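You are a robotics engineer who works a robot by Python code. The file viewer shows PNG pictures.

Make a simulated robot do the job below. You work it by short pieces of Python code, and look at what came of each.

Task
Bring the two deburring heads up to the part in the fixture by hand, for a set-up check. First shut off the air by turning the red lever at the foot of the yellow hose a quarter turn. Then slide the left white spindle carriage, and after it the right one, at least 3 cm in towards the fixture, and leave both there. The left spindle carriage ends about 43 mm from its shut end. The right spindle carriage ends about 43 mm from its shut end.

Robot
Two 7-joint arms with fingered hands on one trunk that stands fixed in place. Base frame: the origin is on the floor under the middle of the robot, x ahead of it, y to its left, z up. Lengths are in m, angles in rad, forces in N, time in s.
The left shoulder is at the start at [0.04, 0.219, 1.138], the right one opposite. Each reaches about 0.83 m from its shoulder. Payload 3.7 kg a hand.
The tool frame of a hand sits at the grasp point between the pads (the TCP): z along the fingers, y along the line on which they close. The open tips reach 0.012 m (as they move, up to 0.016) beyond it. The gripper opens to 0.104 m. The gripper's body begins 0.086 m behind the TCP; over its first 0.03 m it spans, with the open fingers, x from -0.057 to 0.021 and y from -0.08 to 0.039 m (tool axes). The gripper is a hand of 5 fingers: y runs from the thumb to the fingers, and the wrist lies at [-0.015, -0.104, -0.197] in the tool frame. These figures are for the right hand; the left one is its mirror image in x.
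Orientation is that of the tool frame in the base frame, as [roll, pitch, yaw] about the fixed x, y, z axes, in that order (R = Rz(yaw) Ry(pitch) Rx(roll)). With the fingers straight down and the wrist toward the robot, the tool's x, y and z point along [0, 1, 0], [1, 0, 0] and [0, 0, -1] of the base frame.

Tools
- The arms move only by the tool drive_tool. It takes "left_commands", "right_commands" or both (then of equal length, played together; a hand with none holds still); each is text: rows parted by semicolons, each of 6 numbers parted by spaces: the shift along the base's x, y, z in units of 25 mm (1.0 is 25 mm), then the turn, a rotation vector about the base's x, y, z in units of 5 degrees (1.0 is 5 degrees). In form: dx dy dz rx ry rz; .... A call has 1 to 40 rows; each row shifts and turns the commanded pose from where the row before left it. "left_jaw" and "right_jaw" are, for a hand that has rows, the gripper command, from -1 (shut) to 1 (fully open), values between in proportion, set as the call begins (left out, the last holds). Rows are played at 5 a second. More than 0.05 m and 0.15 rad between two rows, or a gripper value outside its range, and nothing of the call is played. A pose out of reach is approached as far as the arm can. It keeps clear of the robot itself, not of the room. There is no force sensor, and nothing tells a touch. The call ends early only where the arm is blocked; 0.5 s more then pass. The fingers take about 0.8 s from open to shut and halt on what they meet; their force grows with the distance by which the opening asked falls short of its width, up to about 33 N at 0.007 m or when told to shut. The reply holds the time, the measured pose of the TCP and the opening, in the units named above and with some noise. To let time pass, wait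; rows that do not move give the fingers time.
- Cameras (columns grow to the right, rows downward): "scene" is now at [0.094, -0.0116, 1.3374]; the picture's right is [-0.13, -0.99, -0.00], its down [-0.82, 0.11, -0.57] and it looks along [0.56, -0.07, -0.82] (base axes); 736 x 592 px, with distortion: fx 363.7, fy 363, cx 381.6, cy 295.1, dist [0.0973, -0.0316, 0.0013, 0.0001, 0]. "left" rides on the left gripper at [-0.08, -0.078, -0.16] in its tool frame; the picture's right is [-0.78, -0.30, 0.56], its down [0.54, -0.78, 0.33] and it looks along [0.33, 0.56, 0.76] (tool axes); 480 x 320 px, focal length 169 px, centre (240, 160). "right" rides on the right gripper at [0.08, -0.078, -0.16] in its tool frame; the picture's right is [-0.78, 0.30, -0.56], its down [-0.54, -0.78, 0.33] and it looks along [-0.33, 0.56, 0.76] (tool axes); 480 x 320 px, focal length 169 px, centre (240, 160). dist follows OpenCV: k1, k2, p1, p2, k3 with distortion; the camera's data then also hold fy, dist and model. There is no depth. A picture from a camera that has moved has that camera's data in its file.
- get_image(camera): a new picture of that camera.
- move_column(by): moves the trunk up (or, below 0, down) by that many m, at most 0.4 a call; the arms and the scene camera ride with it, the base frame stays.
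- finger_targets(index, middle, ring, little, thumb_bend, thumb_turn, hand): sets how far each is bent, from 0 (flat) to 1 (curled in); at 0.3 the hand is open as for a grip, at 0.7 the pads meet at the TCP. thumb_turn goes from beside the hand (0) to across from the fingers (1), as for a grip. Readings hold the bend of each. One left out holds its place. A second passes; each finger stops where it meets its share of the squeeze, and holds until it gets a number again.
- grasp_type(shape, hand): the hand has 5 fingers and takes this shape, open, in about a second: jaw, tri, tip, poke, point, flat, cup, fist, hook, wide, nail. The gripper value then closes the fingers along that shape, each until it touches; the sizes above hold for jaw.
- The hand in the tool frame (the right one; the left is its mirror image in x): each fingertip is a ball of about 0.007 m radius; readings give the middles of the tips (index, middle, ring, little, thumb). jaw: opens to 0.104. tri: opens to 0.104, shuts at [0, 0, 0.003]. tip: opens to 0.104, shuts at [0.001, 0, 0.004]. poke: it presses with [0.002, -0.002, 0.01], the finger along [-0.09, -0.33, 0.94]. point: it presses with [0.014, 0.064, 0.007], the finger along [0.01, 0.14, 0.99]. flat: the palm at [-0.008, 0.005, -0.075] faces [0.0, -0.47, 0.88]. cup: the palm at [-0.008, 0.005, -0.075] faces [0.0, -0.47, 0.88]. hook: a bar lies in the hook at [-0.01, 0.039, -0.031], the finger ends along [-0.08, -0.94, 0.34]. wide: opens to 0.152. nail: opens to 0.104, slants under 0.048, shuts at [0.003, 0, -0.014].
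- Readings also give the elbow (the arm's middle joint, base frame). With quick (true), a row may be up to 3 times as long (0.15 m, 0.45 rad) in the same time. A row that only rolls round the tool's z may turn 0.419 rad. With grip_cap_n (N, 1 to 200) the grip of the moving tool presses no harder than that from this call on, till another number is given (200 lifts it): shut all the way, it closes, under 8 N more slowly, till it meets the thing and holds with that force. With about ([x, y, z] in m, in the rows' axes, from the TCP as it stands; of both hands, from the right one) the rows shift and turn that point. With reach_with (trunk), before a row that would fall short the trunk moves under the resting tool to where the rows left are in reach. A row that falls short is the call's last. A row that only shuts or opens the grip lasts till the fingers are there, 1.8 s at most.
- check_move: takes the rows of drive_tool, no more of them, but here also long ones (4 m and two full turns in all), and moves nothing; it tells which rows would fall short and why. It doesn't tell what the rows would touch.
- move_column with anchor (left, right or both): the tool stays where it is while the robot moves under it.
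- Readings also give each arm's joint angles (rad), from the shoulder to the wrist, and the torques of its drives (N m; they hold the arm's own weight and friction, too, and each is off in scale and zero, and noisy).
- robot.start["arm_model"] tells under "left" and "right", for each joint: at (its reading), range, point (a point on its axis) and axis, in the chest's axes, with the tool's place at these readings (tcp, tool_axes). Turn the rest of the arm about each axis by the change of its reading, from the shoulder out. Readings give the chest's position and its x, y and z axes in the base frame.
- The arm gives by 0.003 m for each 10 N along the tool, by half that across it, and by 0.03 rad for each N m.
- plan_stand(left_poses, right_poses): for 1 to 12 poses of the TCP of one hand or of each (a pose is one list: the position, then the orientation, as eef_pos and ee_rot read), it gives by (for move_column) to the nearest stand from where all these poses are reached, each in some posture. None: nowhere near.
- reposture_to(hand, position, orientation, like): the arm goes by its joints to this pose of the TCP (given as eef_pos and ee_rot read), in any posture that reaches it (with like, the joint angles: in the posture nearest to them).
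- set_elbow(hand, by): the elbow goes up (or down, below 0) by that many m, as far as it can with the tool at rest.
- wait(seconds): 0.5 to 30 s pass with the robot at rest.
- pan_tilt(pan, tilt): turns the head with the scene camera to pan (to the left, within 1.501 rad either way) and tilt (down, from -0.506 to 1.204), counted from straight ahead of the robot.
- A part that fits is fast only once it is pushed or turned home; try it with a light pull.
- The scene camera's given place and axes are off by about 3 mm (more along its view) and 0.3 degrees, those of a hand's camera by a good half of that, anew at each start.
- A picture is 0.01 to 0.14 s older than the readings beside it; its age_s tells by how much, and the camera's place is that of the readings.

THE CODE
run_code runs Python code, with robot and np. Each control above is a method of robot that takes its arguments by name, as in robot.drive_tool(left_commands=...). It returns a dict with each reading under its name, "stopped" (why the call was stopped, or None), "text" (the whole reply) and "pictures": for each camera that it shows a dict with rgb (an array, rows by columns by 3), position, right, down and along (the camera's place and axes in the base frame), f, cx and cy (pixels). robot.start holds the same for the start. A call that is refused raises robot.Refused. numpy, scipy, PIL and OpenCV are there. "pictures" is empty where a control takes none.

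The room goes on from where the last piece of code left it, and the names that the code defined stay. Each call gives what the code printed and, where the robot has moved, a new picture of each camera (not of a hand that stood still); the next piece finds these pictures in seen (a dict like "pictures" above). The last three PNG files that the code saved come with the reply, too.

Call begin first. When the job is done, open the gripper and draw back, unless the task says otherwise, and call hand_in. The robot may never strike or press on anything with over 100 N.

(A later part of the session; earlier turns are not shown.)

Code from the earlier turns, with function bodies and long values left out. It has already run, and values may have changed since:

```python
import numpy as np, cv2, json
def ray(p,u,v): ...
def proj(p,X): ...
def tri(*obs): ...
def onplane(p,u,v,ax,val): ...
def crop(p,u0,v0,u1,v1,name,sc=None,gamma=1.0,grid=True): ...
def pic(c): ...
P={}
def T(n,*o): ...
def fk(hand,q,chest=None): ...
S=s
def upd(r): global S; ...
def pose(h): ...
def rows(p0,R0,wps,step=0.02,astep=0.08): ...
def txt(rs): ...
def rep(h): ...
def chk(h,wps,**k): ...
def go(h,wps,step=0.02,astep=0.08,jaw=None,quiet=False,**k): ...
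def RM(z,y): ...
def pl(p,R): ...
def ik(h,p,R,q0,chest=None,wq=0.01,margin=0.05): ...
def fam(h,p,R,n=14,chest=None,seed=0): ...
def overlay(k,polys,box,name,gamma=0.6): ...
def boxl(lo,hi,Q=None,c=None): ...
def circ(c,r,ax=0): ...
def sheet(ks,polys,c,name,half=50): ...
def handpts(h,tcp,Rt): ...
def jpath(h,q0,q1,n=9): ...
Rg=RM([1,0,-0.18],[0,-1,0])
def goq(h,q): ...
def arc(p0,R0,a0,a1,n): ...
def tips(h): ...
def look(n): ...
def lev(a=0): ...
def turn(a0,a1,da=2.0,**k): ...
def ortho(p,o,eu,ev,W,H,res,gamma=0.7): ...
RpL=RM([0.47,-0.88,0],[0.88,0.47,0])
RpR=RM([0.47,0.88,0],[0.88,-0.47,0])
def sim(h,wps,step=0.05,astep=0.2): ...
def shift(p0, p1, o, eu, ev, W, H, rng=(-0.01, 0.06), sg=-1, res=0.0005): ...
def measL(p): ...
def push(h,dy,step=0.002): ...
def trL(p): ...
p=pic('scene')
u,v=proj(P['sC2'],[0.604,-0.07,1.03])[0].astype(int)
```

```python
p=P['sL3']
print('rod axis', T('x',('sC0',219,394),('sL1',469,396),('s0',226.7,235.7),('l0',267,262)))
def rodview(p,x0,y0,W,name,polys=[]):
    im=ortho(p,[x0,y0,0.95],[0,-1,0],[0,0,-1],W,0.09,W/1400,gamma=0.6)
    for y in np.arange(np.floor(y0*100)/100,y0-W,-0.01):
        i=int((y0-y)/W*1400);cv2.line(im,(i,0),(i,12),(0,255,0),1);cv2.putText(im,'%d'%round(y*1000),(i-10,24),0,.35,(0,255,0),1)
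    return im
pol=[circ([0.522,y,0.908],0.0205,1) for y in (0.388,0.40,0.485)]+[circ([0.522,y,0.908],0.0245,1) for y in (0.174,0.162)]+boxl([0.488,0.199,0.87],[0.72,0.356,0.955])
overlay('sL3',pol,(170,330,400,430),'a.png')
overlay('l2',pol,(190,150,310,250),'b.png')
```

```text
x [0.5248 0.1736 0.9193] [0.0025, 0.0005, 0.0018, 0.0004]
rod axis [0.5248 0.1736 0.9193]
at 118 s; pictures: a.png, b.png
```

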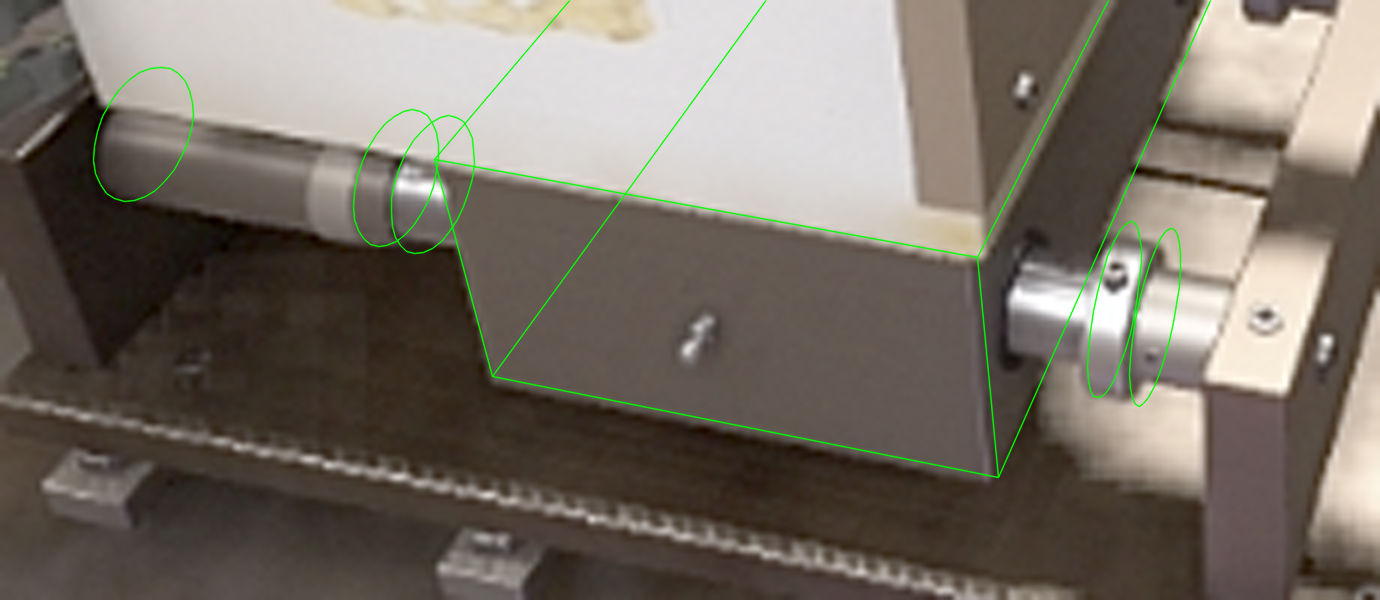

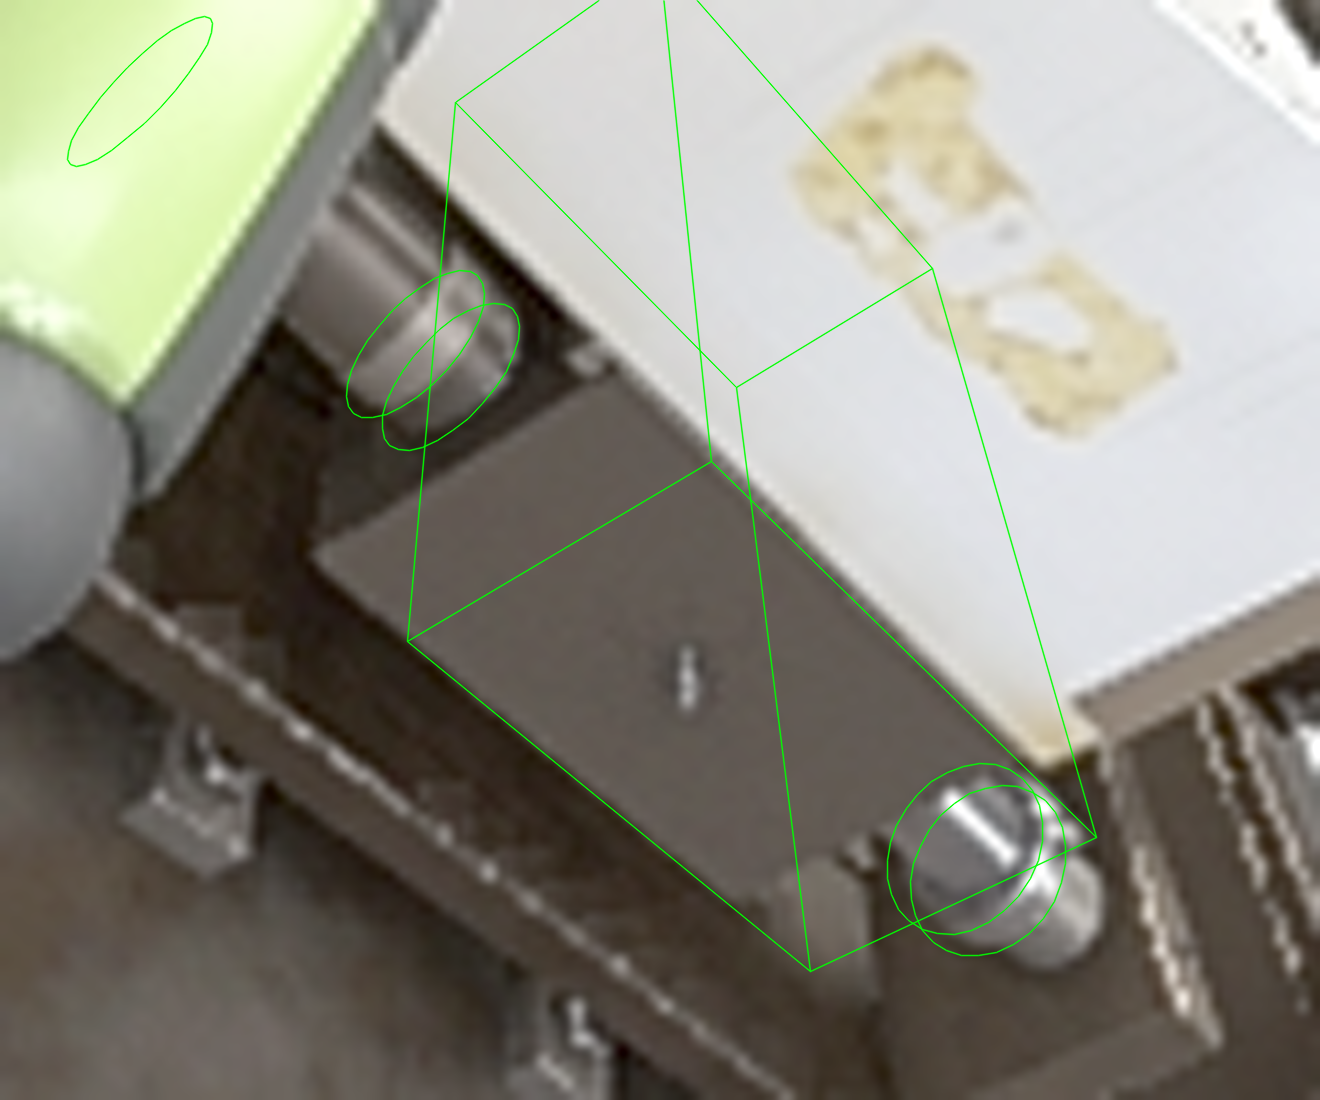

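```python
upd(robot.pan_tilt(pan=0.25,tilt=0.58))
ref=P['sL3']
def measF(p):
    print('   head',shift(ref,p,[0.604,0.03,1.055],[0,-1,0],[0,0,-1],0.06,0.05,rng=(-0.01,0.03)),'partR',shift(ref,p,[0.604,-0.112,1.045],[0,-1,0],[0,0,-1],0.025,0.03,rng=(-0.006,0.02)),'fix',shift(ref,p,[0.565,-0.05,1.0],[0,-1,0],[0,0,-1],0.075,0.04,rng=(-0.006,0.02)))
np.set_printoptions(legacy='1.25')
push('left',-0.018,0.002);p=pic('scene');measL(p);measF(p)
for i in range(7):
    push('left',-0.003,0.001);upd(robot.wait(seconds=0.5));p=pic('scene');measL(p);measF(p)
    if S['left_joint torques'][3]>20.5 or trL(p)>36: break
u,v=proj(p,[0.604,-0.07,1.03])[0].astype(int)
crop(p,u-80,v-50,u+60,v+50,'a.png',gamma=0.9)
```

```text
left [0.4515, 0.3922, 1.021] tau [2.0, -10.11, 1.94, 9.89, 1.15, -1.11, 0.09] bend [0.0, 0.0, 0.0, 0.0, 0.7, 0.0] tipy [0.4631 0.4635 0.4635 0.4619 0.4598] None
sticker (30.9, 0.0, 0.98) top screws (30.9, 0.0, 0.88) static (1.2, 0.0, 0.94)
   head (0.0, -0.5, 0.85) partR (0.0, 0.0, 0.98) fix (-0.1, 0.0, 0.89)
left [0.4513, 0.3922, 1.0209] tau [1.85, -8.74, 0.29, 12.1, 1.49, -2.17, 0.05] bend [0.0, 0.0, 0.0, 0.0, 0.7, 0.0] tipy [0.4635 0.4641 0.4638 0.4624 0.4598] None
sticker (30.9, 0.0, 0.98) top screws (30.9, 0.0, 0.85) static (1.1, 0.0, 0.95)
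   head (0.1, -0.5, 0.87) partR (0.1, 0.0, 0.98) fix (-0.1, 0.0, 0.91)
left [0.4514, 0.3925, 1.0212] tau [1.9, -8.91, -1.23, 14.26, 1.78, -2.42, 0.11] bend [0.0, 0.0, 0.0, 0.0, 0.7, 0.0] tipy [0.4638 0.4637 0.4638 0.4633 0.4601] None
sticker (31.1, 0.0, 0.98) top screws (31.1, 0.0, 0.84) static (1.2, 0.0, 0.94)
   head (0.2, -0.5, 0.87) partR (0.2, 0.0, 0.97) fix (-0.0, 0.0, 0.91)
left [0.4516, 0.391, 1.0218] tau [1.09, -9.72, -2.36, 14.96, 1.83, -3.04, -0.06] bend [0.0, 0.0, 0.0, 0.0, 0.7, 0.0] tipy [0.4645 0.464  0.464  0.464  0.4591] None
sticker (31.1, 0.0, 0.98) top screws (31.1, 0.0, 0.86) static (1.2, 0.0, 0.95)
   head (0.1, -0.5, 0.85) partR (0.1, 0.0, 0.98) fix (-0.2, 0.0, 0.83)
left [0.4518, 0.3919, 1.0207] tau [1.46, -9.48, -4.85, 17.42, 2.44, -3.57, 0.11] bend [0.0, 0.0, 0.0, 0.0, 0.7, 0.0] tipy [0.4639 0.4641 0.4645 0.463  0.46  ] None
sticker (31.3, 0.0, 0.98) top screws (31.3, 0.0, 0.9) static (1.2, 0.0, 0.95)
   head (0.2, -0.5, 0.88) partR (0.2, 0.0, 0.97) fix (0.1, 0.0, 0.9)
left [0.4512, 0.3878, 1.021] tau [2.13, -9.45, -4.65, 16.75, 2.25, -3.54, -0.29] bend [0.0, 0.0, 0.0, 0.0, 0.7, 0.0] tipy [0.4633 0.4627 0.4627 0.4652 0.4563] None
sticker (31.4, 0.0, 0.98) top screws (31.4, 0.0, 0.89) static (1.0, 0.0, 0.96)
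   head (0.0, 0.0, 0.85) partR (-0.1, 0.0, 0.98) fix (-0.3, -0.5, 0.78)
left [0.4528, 0.3871, 1.023] tau [1.63, -8.36, -6.71, 18.81, 2.55, -3.9, -0.21] bend [0.0, 0.0, 0.0, 0.0, 0.7, 0.0] tipy [0.4599 0.4603 0.46   0.4608 0.4557] None
sticker (34.2, 0.0, 0.98) top screws (34.3, 0.0, 0.9) static (1.1, 0.0, 0.96)
   head (0.1, -0.5, 0.84) partR (0.1, 0.0, 0.98) fix (-0.0, 0.0, 0.9)
left [0.4534, 0.3861, 1.0212] tau [1.99, -9.05, -7.02, 18.73, 2.8, -4.35, -0.23] bend [0.0, 0.0, 0.0, 0.0, 0.7, 0.0] tipy [0.4595 0.4596 0.4595 0.4598 0.4546] None
sticker (36.2, 0.0, 0.98) top screws (36.3, 0.0, 0.88) static (1.1, 0.0, 0.95)
   head (0.2, -0.5, 0.84) partR (0.1, 0.0, 0.97) fix (-0.1, 0.0, 0.88)
at 133 s; pictures: scene, right, left, a.png
```

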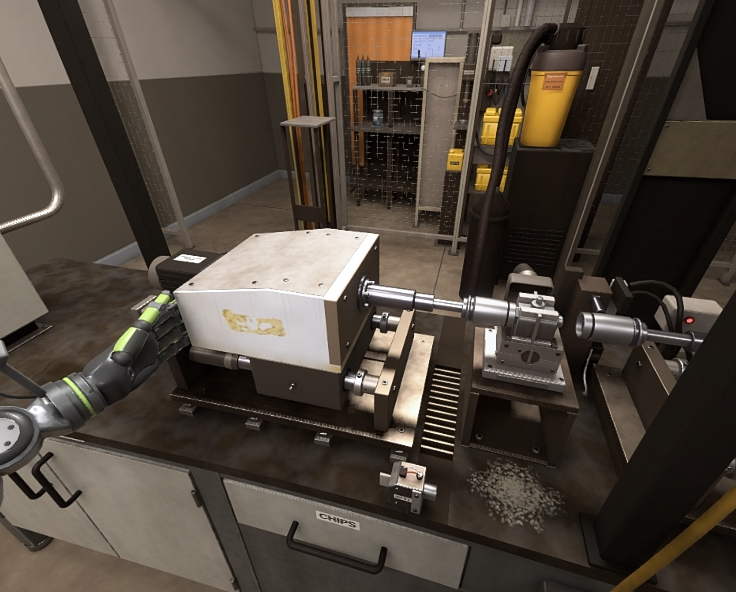

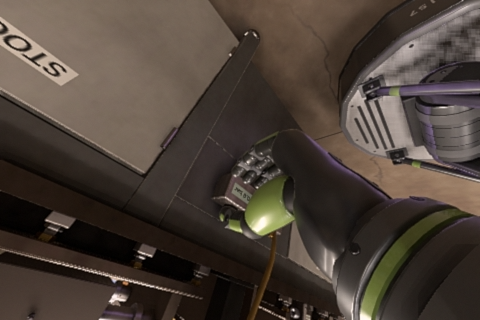

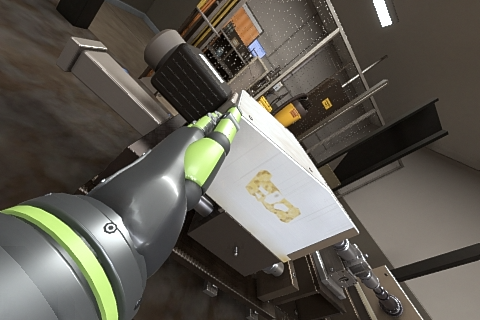

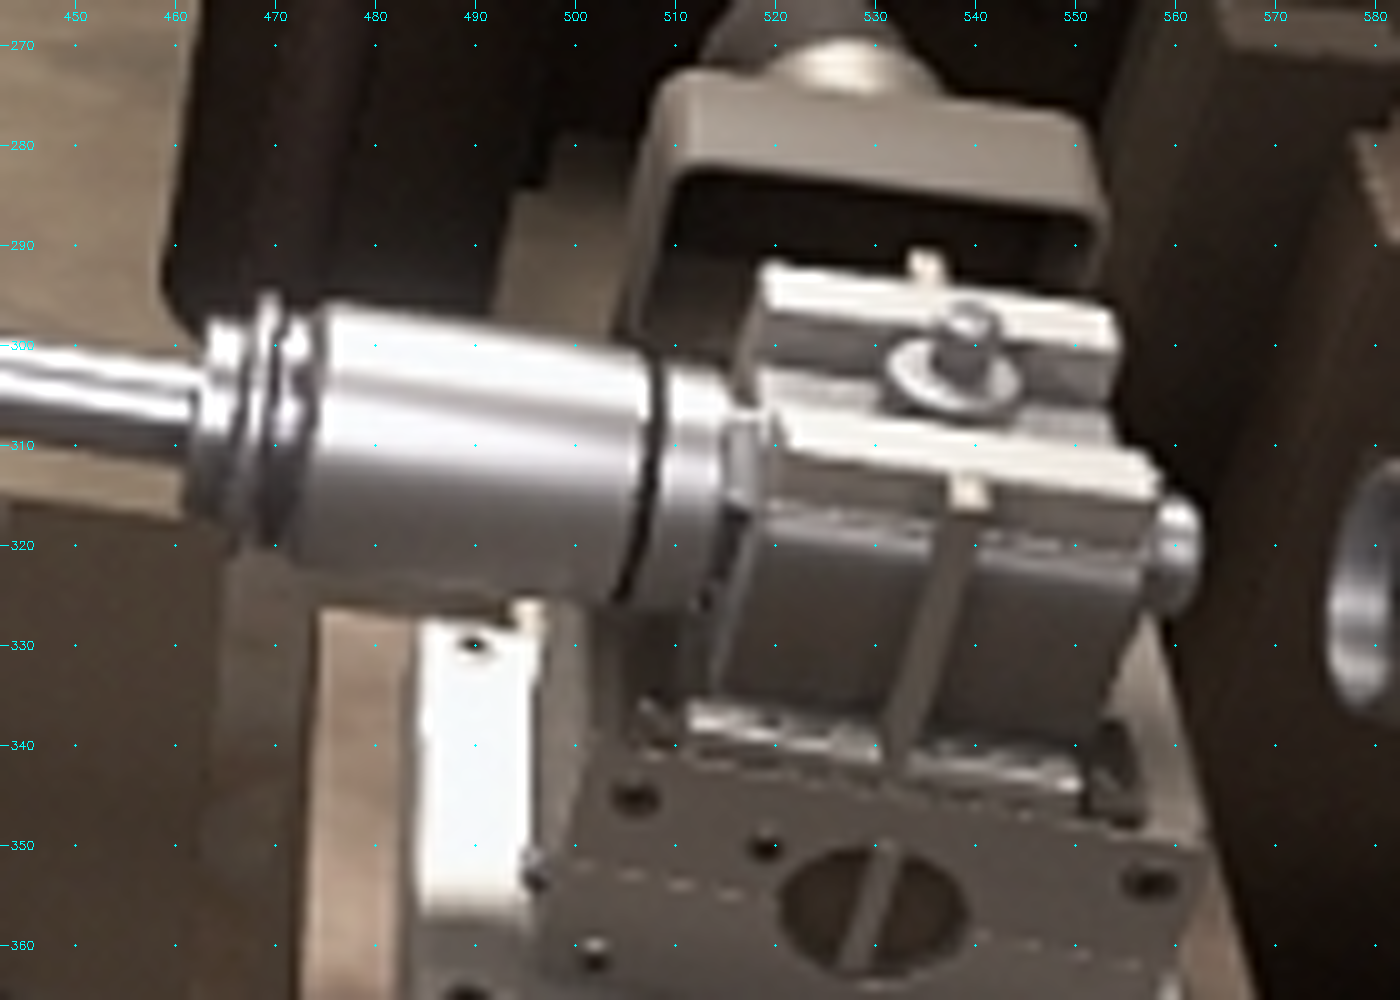

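```python
def travL(p):
    a=shift(P['sL1'],p,[0.488,0.42,1.065],[0,-1,0],[0,0,-1],0.13,0.07)[0]
    b=shift(P['sL1'],p,[0.475,0.145,0.937],[0,-1,0],[1,0,0],0.04,0.06,rng=(-0.006,0.006))[0]
    return round(a-b,1)
t=travL(p)
for i in range(8):
    if t>42.3 or S['left_joint torques'][3]>24: break
    push('left',-min(0.003,max(0.0012,(43-t)/1000)),0.001);upd(robot.wait(seconds=0.5));p=pic('scene');t=travL(p);print(t);measF(p)
push('left',0.02,0.002);upd(robot.wait(seconds=0.5));p=pic('scene');print(travL(p))
push('left',0.03,0.003);upd(robot.wait(seconds=2));p=pic('scene');print(travL(p));measF(p)
crop(p,150,220,600,450,'a.png',gamma=0.7)
```

```text
left [0.4526, 0.3843, 1.0218] tau [1.47, -8.49, -8.13, 19.24, 3.0, -4.38, -0.07] bend [0.0, 0.0, 0.0, 0.0, 0.7, 0.0] tipy [0.4572 0.458  0.4571 0.4575 0.4528] None
36.6
   head (0.3, 0.0, 0.85) partR (0.1, 0.0, 0.97) fix (-0.0, 0.0, 0.9)
left [0.4534, 0.3818, 1.0201] tau [1.73, -8.48, -9.08, 20.15, 3.16, -4.4, -0.05] bend [0.0, 0.0, 0.0, 0.0, 0.7, 0.0] tipy [0.4555 0.4557 0.4559 0.455  0.4503] None
38.1
   head (0.2, -0.5, 0.84) partR (0.0, 0.0, 0.97) fix (-0.2, 0.0, 0.87)
left [0.4525, 0.38, 1.02] tau [1.93, -7.91, -9.67, 20.67, 3.4, -4.44, 0.02] bend [0.0, 0.0, 0.01, 0.0, 0.7, 0.0] tipy [0.4537 0.4531 0.4533 0.4535 0.4483] None
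39.8
   head (0.2, -0.5, 0.87) partR (0.1, 0.0, 0.97) fix (-0.1, 0.0, 0.9)
left [0.4527, 0.3781, 1.0213] tau [1.62, -7.76, -10.87, 20.91, 3.64, -4.8, 0.11] bend [0.0, 0.0, 0.0, 0.0, 0.7, 0.0] tipy [0.4508 0.4514 0.4522 0.4517 0.4465] None
42.4
   head (0.2, -0.5, 0.85) partR (0.1, 0.0, 0.97) fix (-0.1, 0.0, 0.9)
left [0.4503, 0.3841, 1.0216] tau [2.62, -8.55, -1.69, 12.59, 1.82, -2.33, -0.14] bend [0.03, 0.01, 0.02, 0.04, 0.7, 0.0] tipy [0.4512 0.4526 0.4515 0.4511 0.4521] None
42.2
left [0.4484, 0.4011, 1.0219] tau [1.93, -9.43, 7.2, 4.13, 0.52, 0.63, 0.0] bend [0.0, 0.0, 0.0, 0.0, 0.7, 0.0] tipy [0.467  0.4677 0.4681 0.4685 0.4679] None
40.1
   head (-0.1, -0.5, 0.86) partR (-0.1, 0.0, 0.98) fix (-0.2, -0.5, 0.85)
at 147 s; pictures: scene, right, left, a.png
```

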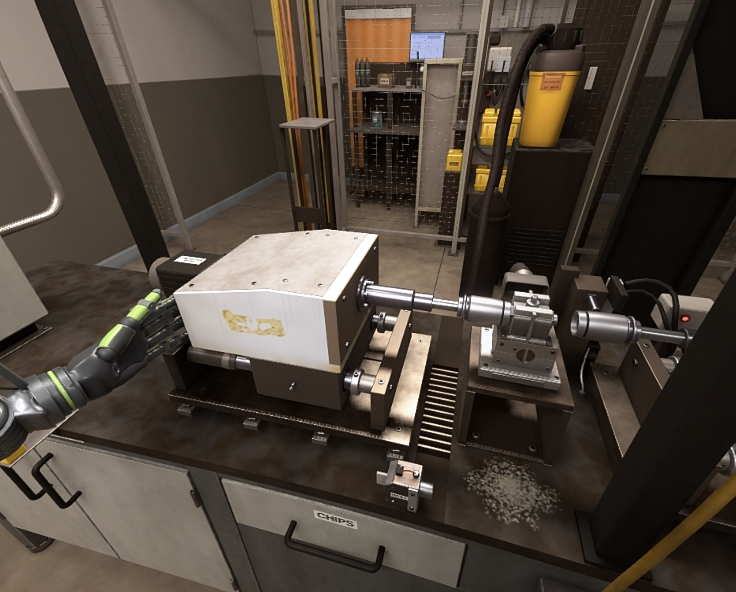

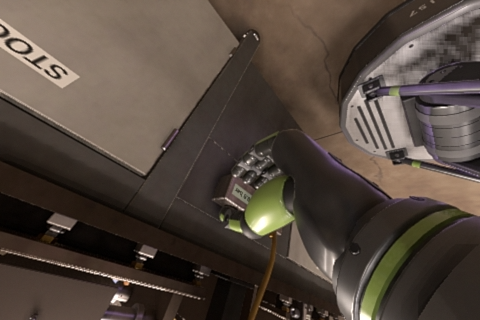

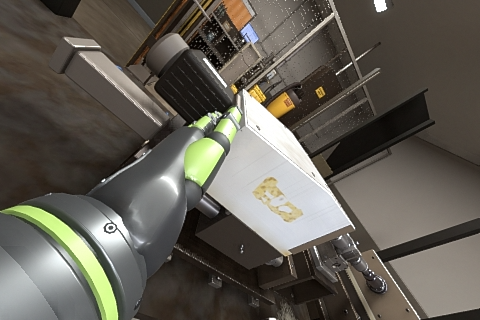

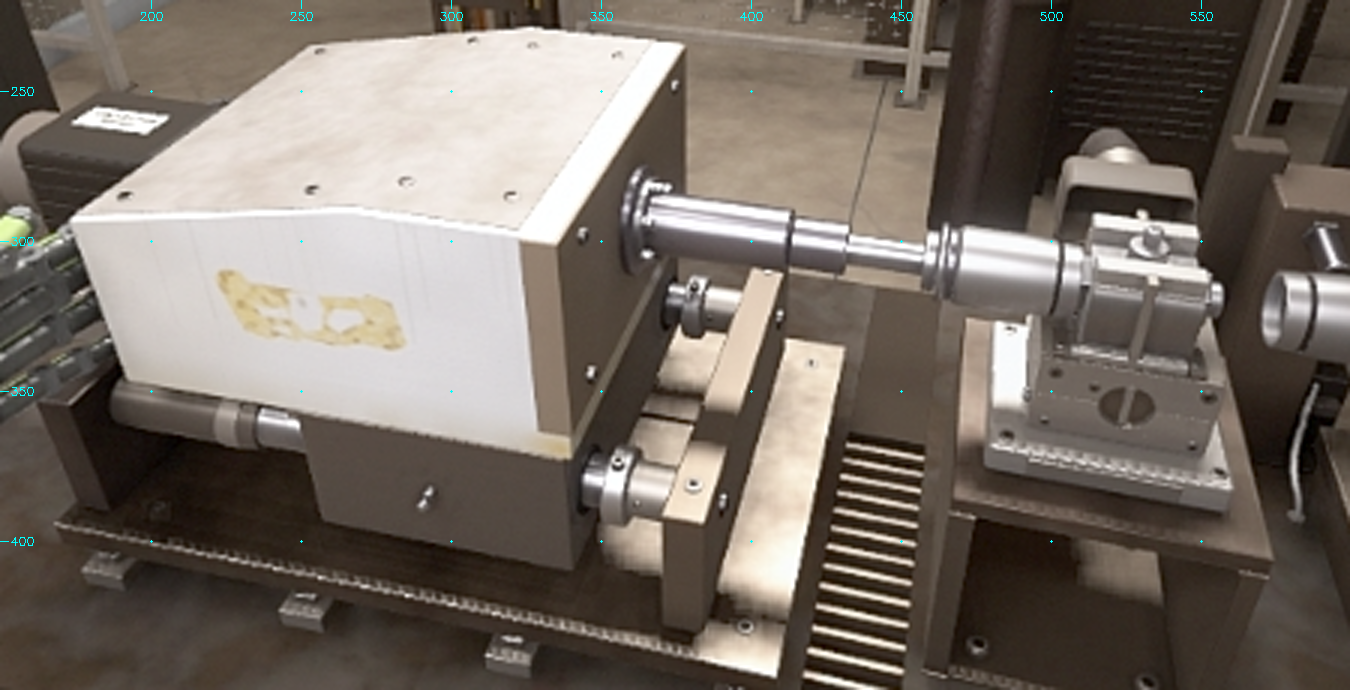

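```python
push('left',0.01,0.003)
for w in (1,5,15):
    upd(robot.wait(seconds=w));p=pic('scene');print(S['time_s'],travL(p))
measL(p)
upd(robot.pan_tilt(pan=0.6,tilt=0.55));p=pic('scene');measL(p)
```

```text
left [0.4492, 0.4107, 1.0219] tau [2.93, -10.4, 7.21, 3.78, 0.53, 0.5, 0.05] bend [0.0, 0.0, 0.0, 0.0, 0.7, 0.0] tipy [0.4767 0.4774 0.4778 0.4782 0.4776] None
149.1 40.1
154.1 40.1
169.1 40.1
sticker (41.2, 0.0, 0.98) top screws (41.3, 0.0, 0.91) static (1.1, 0.0, 0.94)
sticker (40.2, 0.0, 0.98) top screws (40.1, 0.0, 0.9) static (-0.1, 0.0, 0.95)
at 170 s; pictures: scene, left
```

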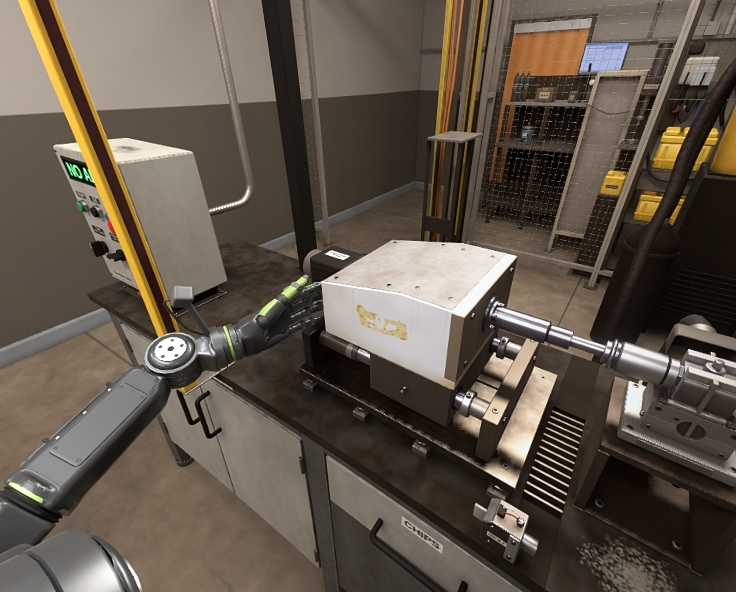

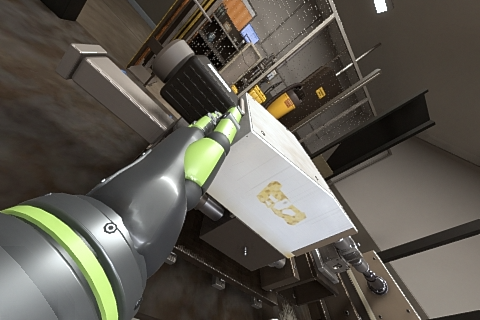

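```python
push('left',-0.03,0.003);push('left',-0.028,0.002);p=pic('scene');t=travL(p);print(t)
for i in range(6):
    if t>44.6 or S['left_joint torques'][3]>25: break
    push('left',-0.003,0.001);upd(robot.wait(seconds=0.5));p=pic('scene');t=travL(p);print(t)
for i in range(7):
    push('left',0.008,0.0007);p=pic('scene');print(travL(p))
upd(robot.wait(seconds=3));p=pic('scene');print(travL(p))
```

```text
left [0.4496, 0.3853, 1.0212] tau [1.83, -9.26, 4.5, 6.43, 0.6, -0.02, 0.09] bend [0.0, 0.0, 0.0, 0.0, 0.7, 0.0] tipy [0.4556 0.4558 0.4554 0.4546 0.4524] None
left [0.4524, 0.3773, 1.0194] tau [1.51, -6.84, -8.76, 19.98, 3.42, -4.23, 0.23] bend [0.0, 0.0, 0.0, 0.0, 0.7, 0.0] tipy [0.4524 0.4532 0.4534 0.4515 0.4454] None
40.2
left [0.4535, 0.377, 1.0202] tau [2.2, -7.18, -11.12, 21.36, 3.97, -4.75, 0.21] bend [0.0, 0.01, 0.0, 0.0, 0.7, 0.0] tipy [0.451  0.4514 0.4502 0.4499 0.4452] None
42.9
left [0.4531, 0.3749, 1.0195] tau [1.9, -6.32, -12.08, 21.69, 4.25, -5.02, 0.03] bend [0.0, 0.0, 0.0, 0.0, 0.7, 0.0] tipy [0.4485 0.4492 0.4495 0.4491 0.4432] None
44.8
left [0.4527, 0.3756, 1.0202] tau [2.94, -7.01, -8.5, 18.1, 3.27, -3.93, -0.04] bend [0.0, 0.0, 0.01, 0.01, 0.7, 0.0] tipy [0.4471 0.4487 0.4483 0.4474 0.4438] None
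44.8
left [0.4511, 0.3778, 1.0222] tau [2.8, -8.85, -2.64, 13.66, 2.06, -2.41, -0.09] bend [0.0, 0.0, 0.0, 0.0, 0.7, 0.0] tipy [0.4479 0.4485 0.4487 0.4482 0.4458] None
45.1
left [0.4491, 0.3822, 1.021] tau [2.49, -9.58, 0.88, 10.06, 1.34, -1.26, -0.05] bend [0.02, 0.0, 0.01, 0.02, 0.7, 0.0] tipy [0.4501 0.4504 0.45   0.4503 0.4499] None
44.9
left [0.451, 0.382, 1.0228] tau [1.96, -9.21, 5.14, 6.21, 0.65, 0.06, -0.08] bend [0.01, 0.0, 0.0, 0.0, 0.7, 0.0] tipy [0.449  0.4505 0.4504 0.4498 0.4494] None
44.7
left [0.4484, 0.3884, 1.0202] tau [2.5, -9.34, 6.45, 3.97, 0.43, 0.68, 0.04] bend [0.0, 0.0, 0.0, 0.0, 0.7, 0.0] tipy [0.4552 0.4557 0.4557 0.4567 0.4552] None
40.9
left [0.4483, 0.3974, 1.0216] tau [2.8, -9.73, 6.39, 3.7, 0.46, 0.62, -0.01] bend [0.0, 0.0, 0.0, 0.0, 0.7, 0.0] tipy [0.4644 0.4648 0.4648 0.4657 0.4643] None
40.8
left [0.4483, 0.406, 1.0219] tau [2.63, -9.81, 6.8, 3.75, 0.51, 0.55, -0.05] bend [0.0, 0.0, 0.0, 0.0, 0.7, 0.0] tipy [0.473  0.4734 0.4734 0.4743 0.4729] None
40.9
40.8
at 202 s; pictures: scene, left
```

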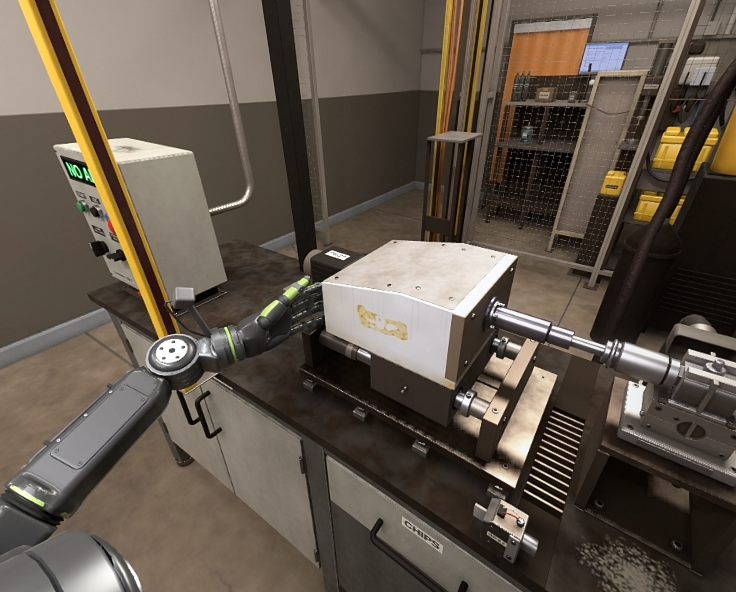

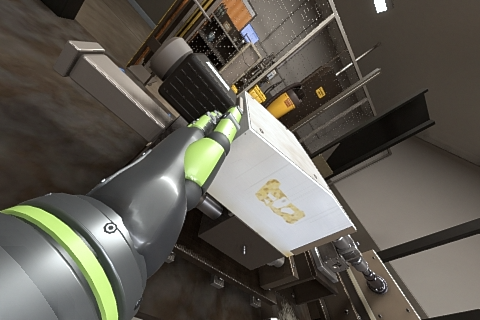

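```python
go('left',[([0.449,0.43,1.022],RpL),([0.33,0.43,1.022],RpL)],step=0.012)
print(travL(pic('scene')))
rep('right')
W=[([0.27,-0.50,0.82],Rg),([0.30,-0.58,0.98],RpR),([0.34,-0.635,1.02],RpR),([0.449,-0.625,1.022],RpR),([0.449,-0.52,1.022],RpR)]
chk('right',W)
sim('right',W,0.08,0.3)
```

```text
left pos [0.3315, 0.4294, 1.0207] rot [-1.016, 1.57, -2.094] w 0.0961 q [2.442, 2.496, -2.164, 1.955, 2.307, -0.873, 0.333] tau [-1.37, -7.89, 6.54, 3.25, 0.68, 0.49, -0.06] elbow [-0.1088, 0.423, 0.9439] chest z 1.1386 stopped None
40.9
right pos [0.2495, -0.4179, 0.7216] rot [-1.567, 0.011, -1.383] w 0.0369 q [-1.077, 0.595, 0.365, 1.915, 2.0, -0.255, 1.721] tau [-4.42, 4.38, 4.21, 5.06, 0.16, 0.14, 0.06] elbow [-0.1796, -0.4032, 0.9992] chest z 1.1386 stopped None
every row is in reach
right fingertips at the last pose, as now bent (base frame): [[0.473, -0.53, 1.027], [0.473, -0.53, 1.01], [0.472, -0.534, 0.993], [0.468, -0.545, 0.979], [0.428, -0.506, 1.021]]
[ 0.25 -0.43  0.74] [-0.99  0.37  0.5   2.01  1.27 -0.38  2.08] e 0.001 elb [-0.2  -0.34  0.96] wr [ 0.06 -0.43  0.84]
[ 0.26 -0.45  0.75] [-0.91  0.21  0.58  2.07  0.94 -0.44  2.07] e 0.000 elb [-0.2  -0.3   0.94] wr [ 0.06 -0.41  0.86]
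[ 0.26 -0.46  0.77] [-0.85  0.1   0.62  2.11  0.7  -0.42  1.99] e 0.000 elb [-0.19 -0.26  0.92] wr [ 0.06 -0.4   0.86]
[ 0.26 -0.47  0.79] [-0.8   0.03  0.65  2.12  0.51 -0.33  1.87] e 0.000 elb [-0.18 -0.24  0.91] wr [ 0.07 -0.39  0.86]
[ 0.27 -0.49  0.8 ] [-0.74 -0.02  0.68  2.1   0.36 -0.21  1.75] e 0.000 elb [-0.17 -0.22  0.9 ] wr [ 0.07 -0.39  0.85]
[ 0.27 -0.5   0.82] [-0.69 -0.05  0.71  2.06  0.24 -0.05  1.63] e 0.000 elb [-0.15 -0.21  0.89] wr [ 0.07 -0.4   0.84]
[ 0.28 -0.52  0.86] [-0.95  0.37  0.69  1.98  0.4   0.13  1.87] e 0.000 elb [-0.19 -0.34  0.96] wr [ 0.06 -0.47  0.87]
[ 0.29 -0.54  0.9 ] [-1.1   0.64  0.78  1.81  0.13  0.42  2.39] e 0.000 elb [-0.18 -0.42  1.02] wr [ 0.06 -0.55  0.91]
[ 0.29 -0.56  0.94] [-1.1   0.83  0.87  1.55 -0.04  0.79  2.7 ] e 0.000 elb [-0.14 -0.46  1.04] wr [ 0.08 -0.63  0.94]
[ 0.3  -0.58  0.98] [-1.05  1.07  0.85  1.22 -0.02  1.19  2.8 ] e 0.000 elb [-0.08 -0.5   1.06] wr [ 0.11 -0.7   0.97]
[ 0.34 -0.64  1.02] [-0.88  1.31  0.67  0.86  0.09  1.34  2.86] e 0.000 elb [-0.01 -0.53  1.08] wr [ 0.15 -0.76  1.01]
[ 0.39 -0.63  1.02] [-0.33  1.36  0.21  0.78  0.02  1.28  2.9 ] e 0.001 elb [ 0.03 -0.53  1.07] wr [ 0.21 -0.75  1.01]
[ 0.45 -0.62  1.02] [ 0.38  1.3  -0.36  0.62 -0.11  1.28  2.95] e 0.001 elb [ 0.09 -0.52  1.06] wr [ 0.26 -0.75  1.01]
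[ 0.45 -0.57  1.02] [-0.29  1.3   0.26  1.06 -0.11  1.01  2.95] e 0.001 elb [ 0.03 -0.52  1.06] wr [ 0.26 -0.7   1.01]
[ 0.45 -0.52  1.02] [-0.57  1.24  0.5   1.35 -0.12  0.82  2.95] e 0.000 elb [ 0.   -0.52  1.05] wr [ 0.26 -0.64  1.01]
at 205 s; pictures: scene, left
```

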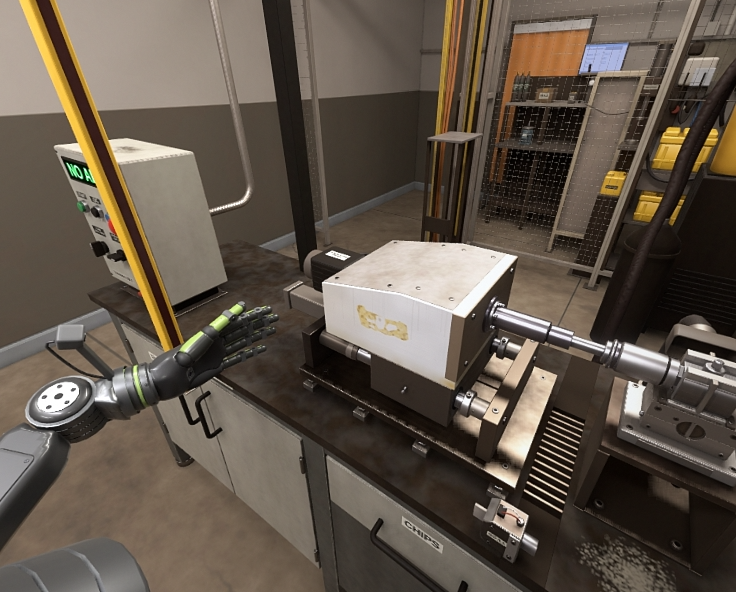

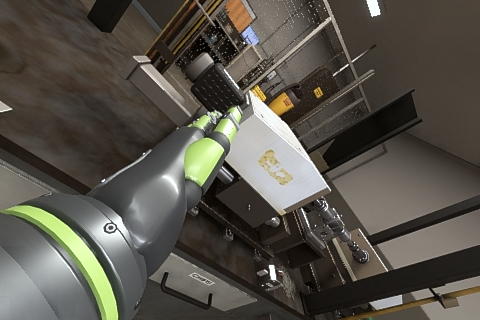

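```python
upd(robot.pan_tilt(pan=-0.75,tilt=0.55))
go('right',[([0.27,-0.50,0.82],Rg),([0.30,-0.58,0.98],RpR)])
upd(robot.grasp_type(shape='flat',hand='right'))
go('right',[([0.34,-0.635,1.02],RpR)])
upd(robot.wait(seconds=0.5));print(tips('right'))
P['sR1']=pic('scene');P['rR1']=pic('right')
crop(P['sR1'],280,190,560,410,'a.png',gamma=0.7)
crop(P['rR1'],80,20,360,260,'b.png',gamma=0.7)
```

```text
right pos [0.2997, -0.5808, 0.9761] rot [-1.192, -1.566, -0.867] w 0.0369 q [-1.014, 1.051, 0.848, 1.22, -0.063, 1.199, 2.824] tau [-0.68, 8.29, 6.67, 2.06, 0.99, 0.3, -0.06] elbow [-0.0757, -0.5007, 1.0547] chest z 1.1395 stopped None
right pos [0.3398, -0.6355, 1.0196] rot [1.819, -1.563, 2.405] w 0.0959 q [-0.869, 1.285, 0.723, 0.89, 0.024, 1.326, 2.883] tau [1.14, 10.79, 6.28, 1.11, 1.01, 0.19, -0.17] elbow [-0.0065, -0.5252, 1.0784] chest z 1.1395 stopped None
[[ 0.4131 -0.7028  1.0315]
 [ 0.4244 -0.7029  1.0091]
 [ 0.4139 -0.703   0.987 ]
 [ 0.3896 -0.7027  0.9642]
 [ 0.3666 -0.7032  1.0609]]
at 218 s; pictures: scene, right, a.png, b.png
```

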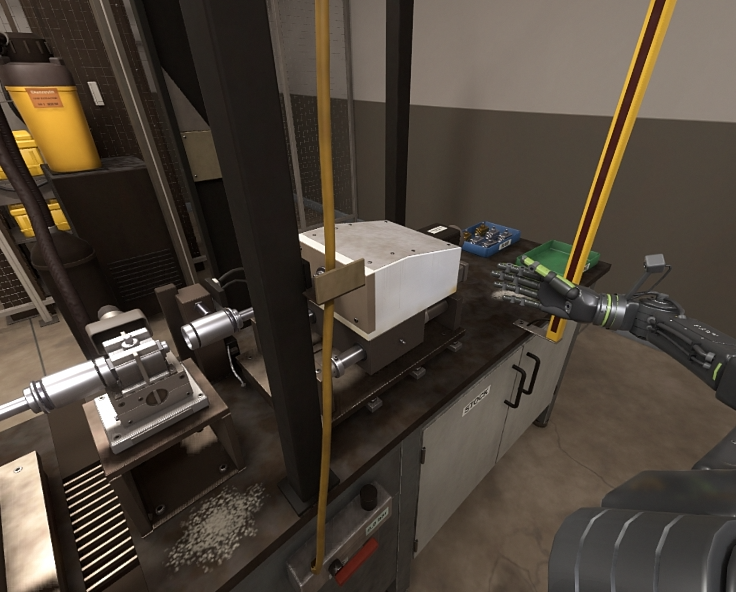

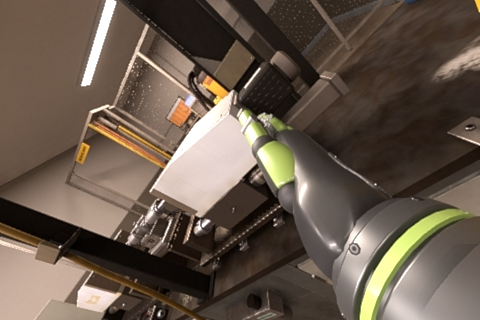

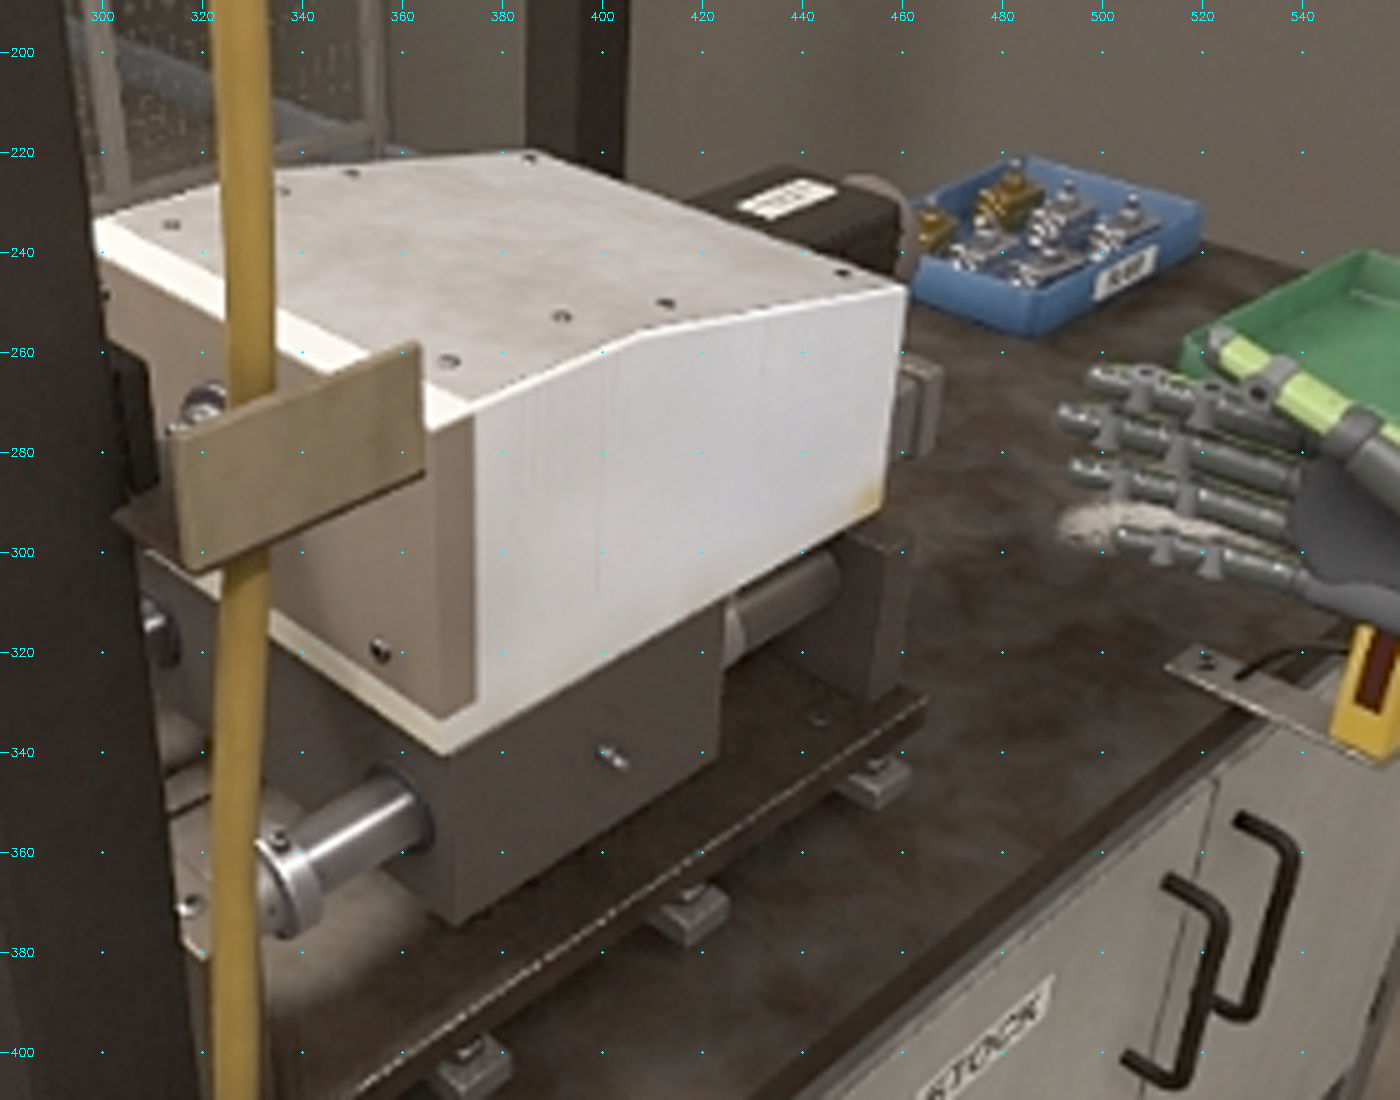

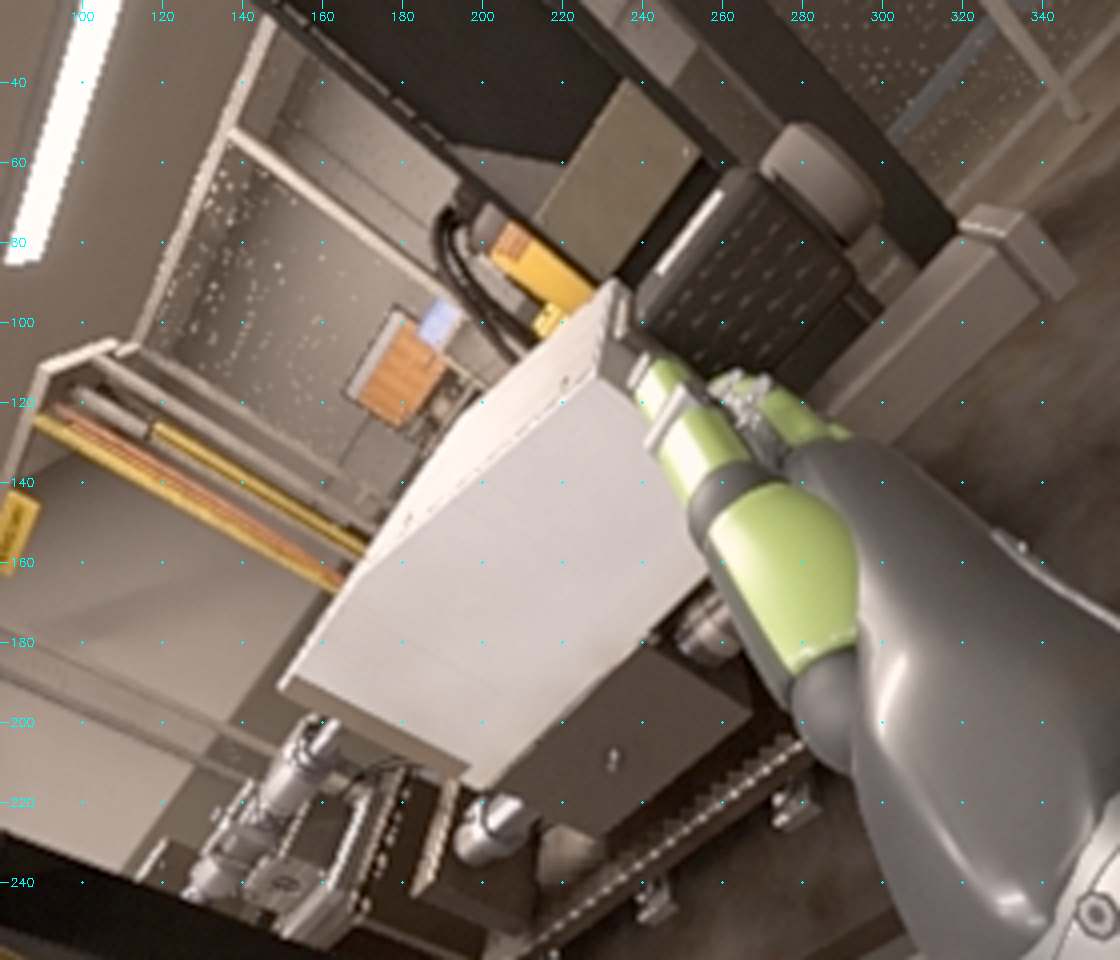

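```python
X=T('outer top',('sR1',460.7,247.3),('rR1',229,113))
T('inner top',('sR1',365.5,275.5),('rR1',149.5,191))
T('inner bot',('sR1',368.5,340.5),('rR1',199,216.5))
T('nipple',('sR1',404,342),('rR1',232.7,210.7))
T('top screw',('sR1',448,244),('rR1',220.7,114.5))
def measR(p,v=True):
    a=shift(P['sR1'],p,[0.495,-0.51,1.0925],[0,1,0],[1,0,0],0.07,0.035)
    b=shift(P['sR1'],p,[0.487,-0.575,0.975],[0,1,0],[0,0,-1],0.19,0.11)
    d=shift(P['sR1'],p,[0.487,-0.44,1.08],[0,1,0],[0,0,-1],0.03,0.14)
    c=shift(P['sR1'],p,[0.45,-0.56,0.80],[0,1,0],[1,0,0],0.17,0.04,rng=(-0.006,0.006))
    if v: print('top screws',a,'saddle',b,'plate',d,'static',c)
    return a[0]-c[0]
yR=X[1]
chk('right',[([0.36,yR+0.040,1.022],RpR),([0.449,yR+0.042,1.022],RpR),([0.449,yR+0.12,1.022],RpR)])
if abs(yR+0.665)<0.008:
    go('right',[([0.36,yR+0.040,1.022],RpR),([0.449,yR+0.042,1.022],RpR)],step=0.012)
    upd(robot.wait(seconds=0.5));print(tips('right'));p=pic('scene');measR(p)
    crop(p,280,190,560,410,'a.png',gamma=0.7)
```

```text
outer top [ 0.4845 -0.6598  1.0626] [0.001, 0.001]
inner top [ 0.4854 -0.4001  1.0933] [0.0024, 0.0024]
inner bot [ 0.4832 -0.4003  0.96  ] [0.0025, 0.0025]
nipple [ 0.4717 -0.4834  0.916 ] [0.0012, 0.0012]
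top screw [ 0.5043 -0.6423  1.0696] [0.0016, 0.0016]
every row is in reach
right fingertips at the last pose, as now bent (base frame): [[0.522, -0.607, 1.036], [0.533, -0.607, 1.013], [0.523, -0.606, 0.991], [0.498, -0.606, 0.969], [0.476, -0.607, 1.065]]
right pos [0.4478, -0.618, 1.0247] rot [-0.007, -1.568, -2.059] w 0.0959 q [0.171, 1.372, -0.279, 0.759, 0.024, 1.201, 2.915] tau [6.66, 16.49, 5.88, 1.14, 0.96, 0.32, -0.14] elbow [0.0693, -0.5282, 1.0736] chest z 1.1363 stopped None
[[ 0.5209 -0.6861  1.0362]
 [ 0.532  -0.6861  1.0137]
 [ 0.5215 -0.686   0.9916]
 [ 0.4971 -0.6855  0.969 ]
 [ 0.4751 -0.6867  1.0648]]
top screws (-0.1, 0.0, 0.93) saddle (0.1, 0.0, 0.95) plate (0.1, 0.0, 0.99) static (0.2, 0.0, 0.86)
at 222 s; pictures: scene, right, a.png
```

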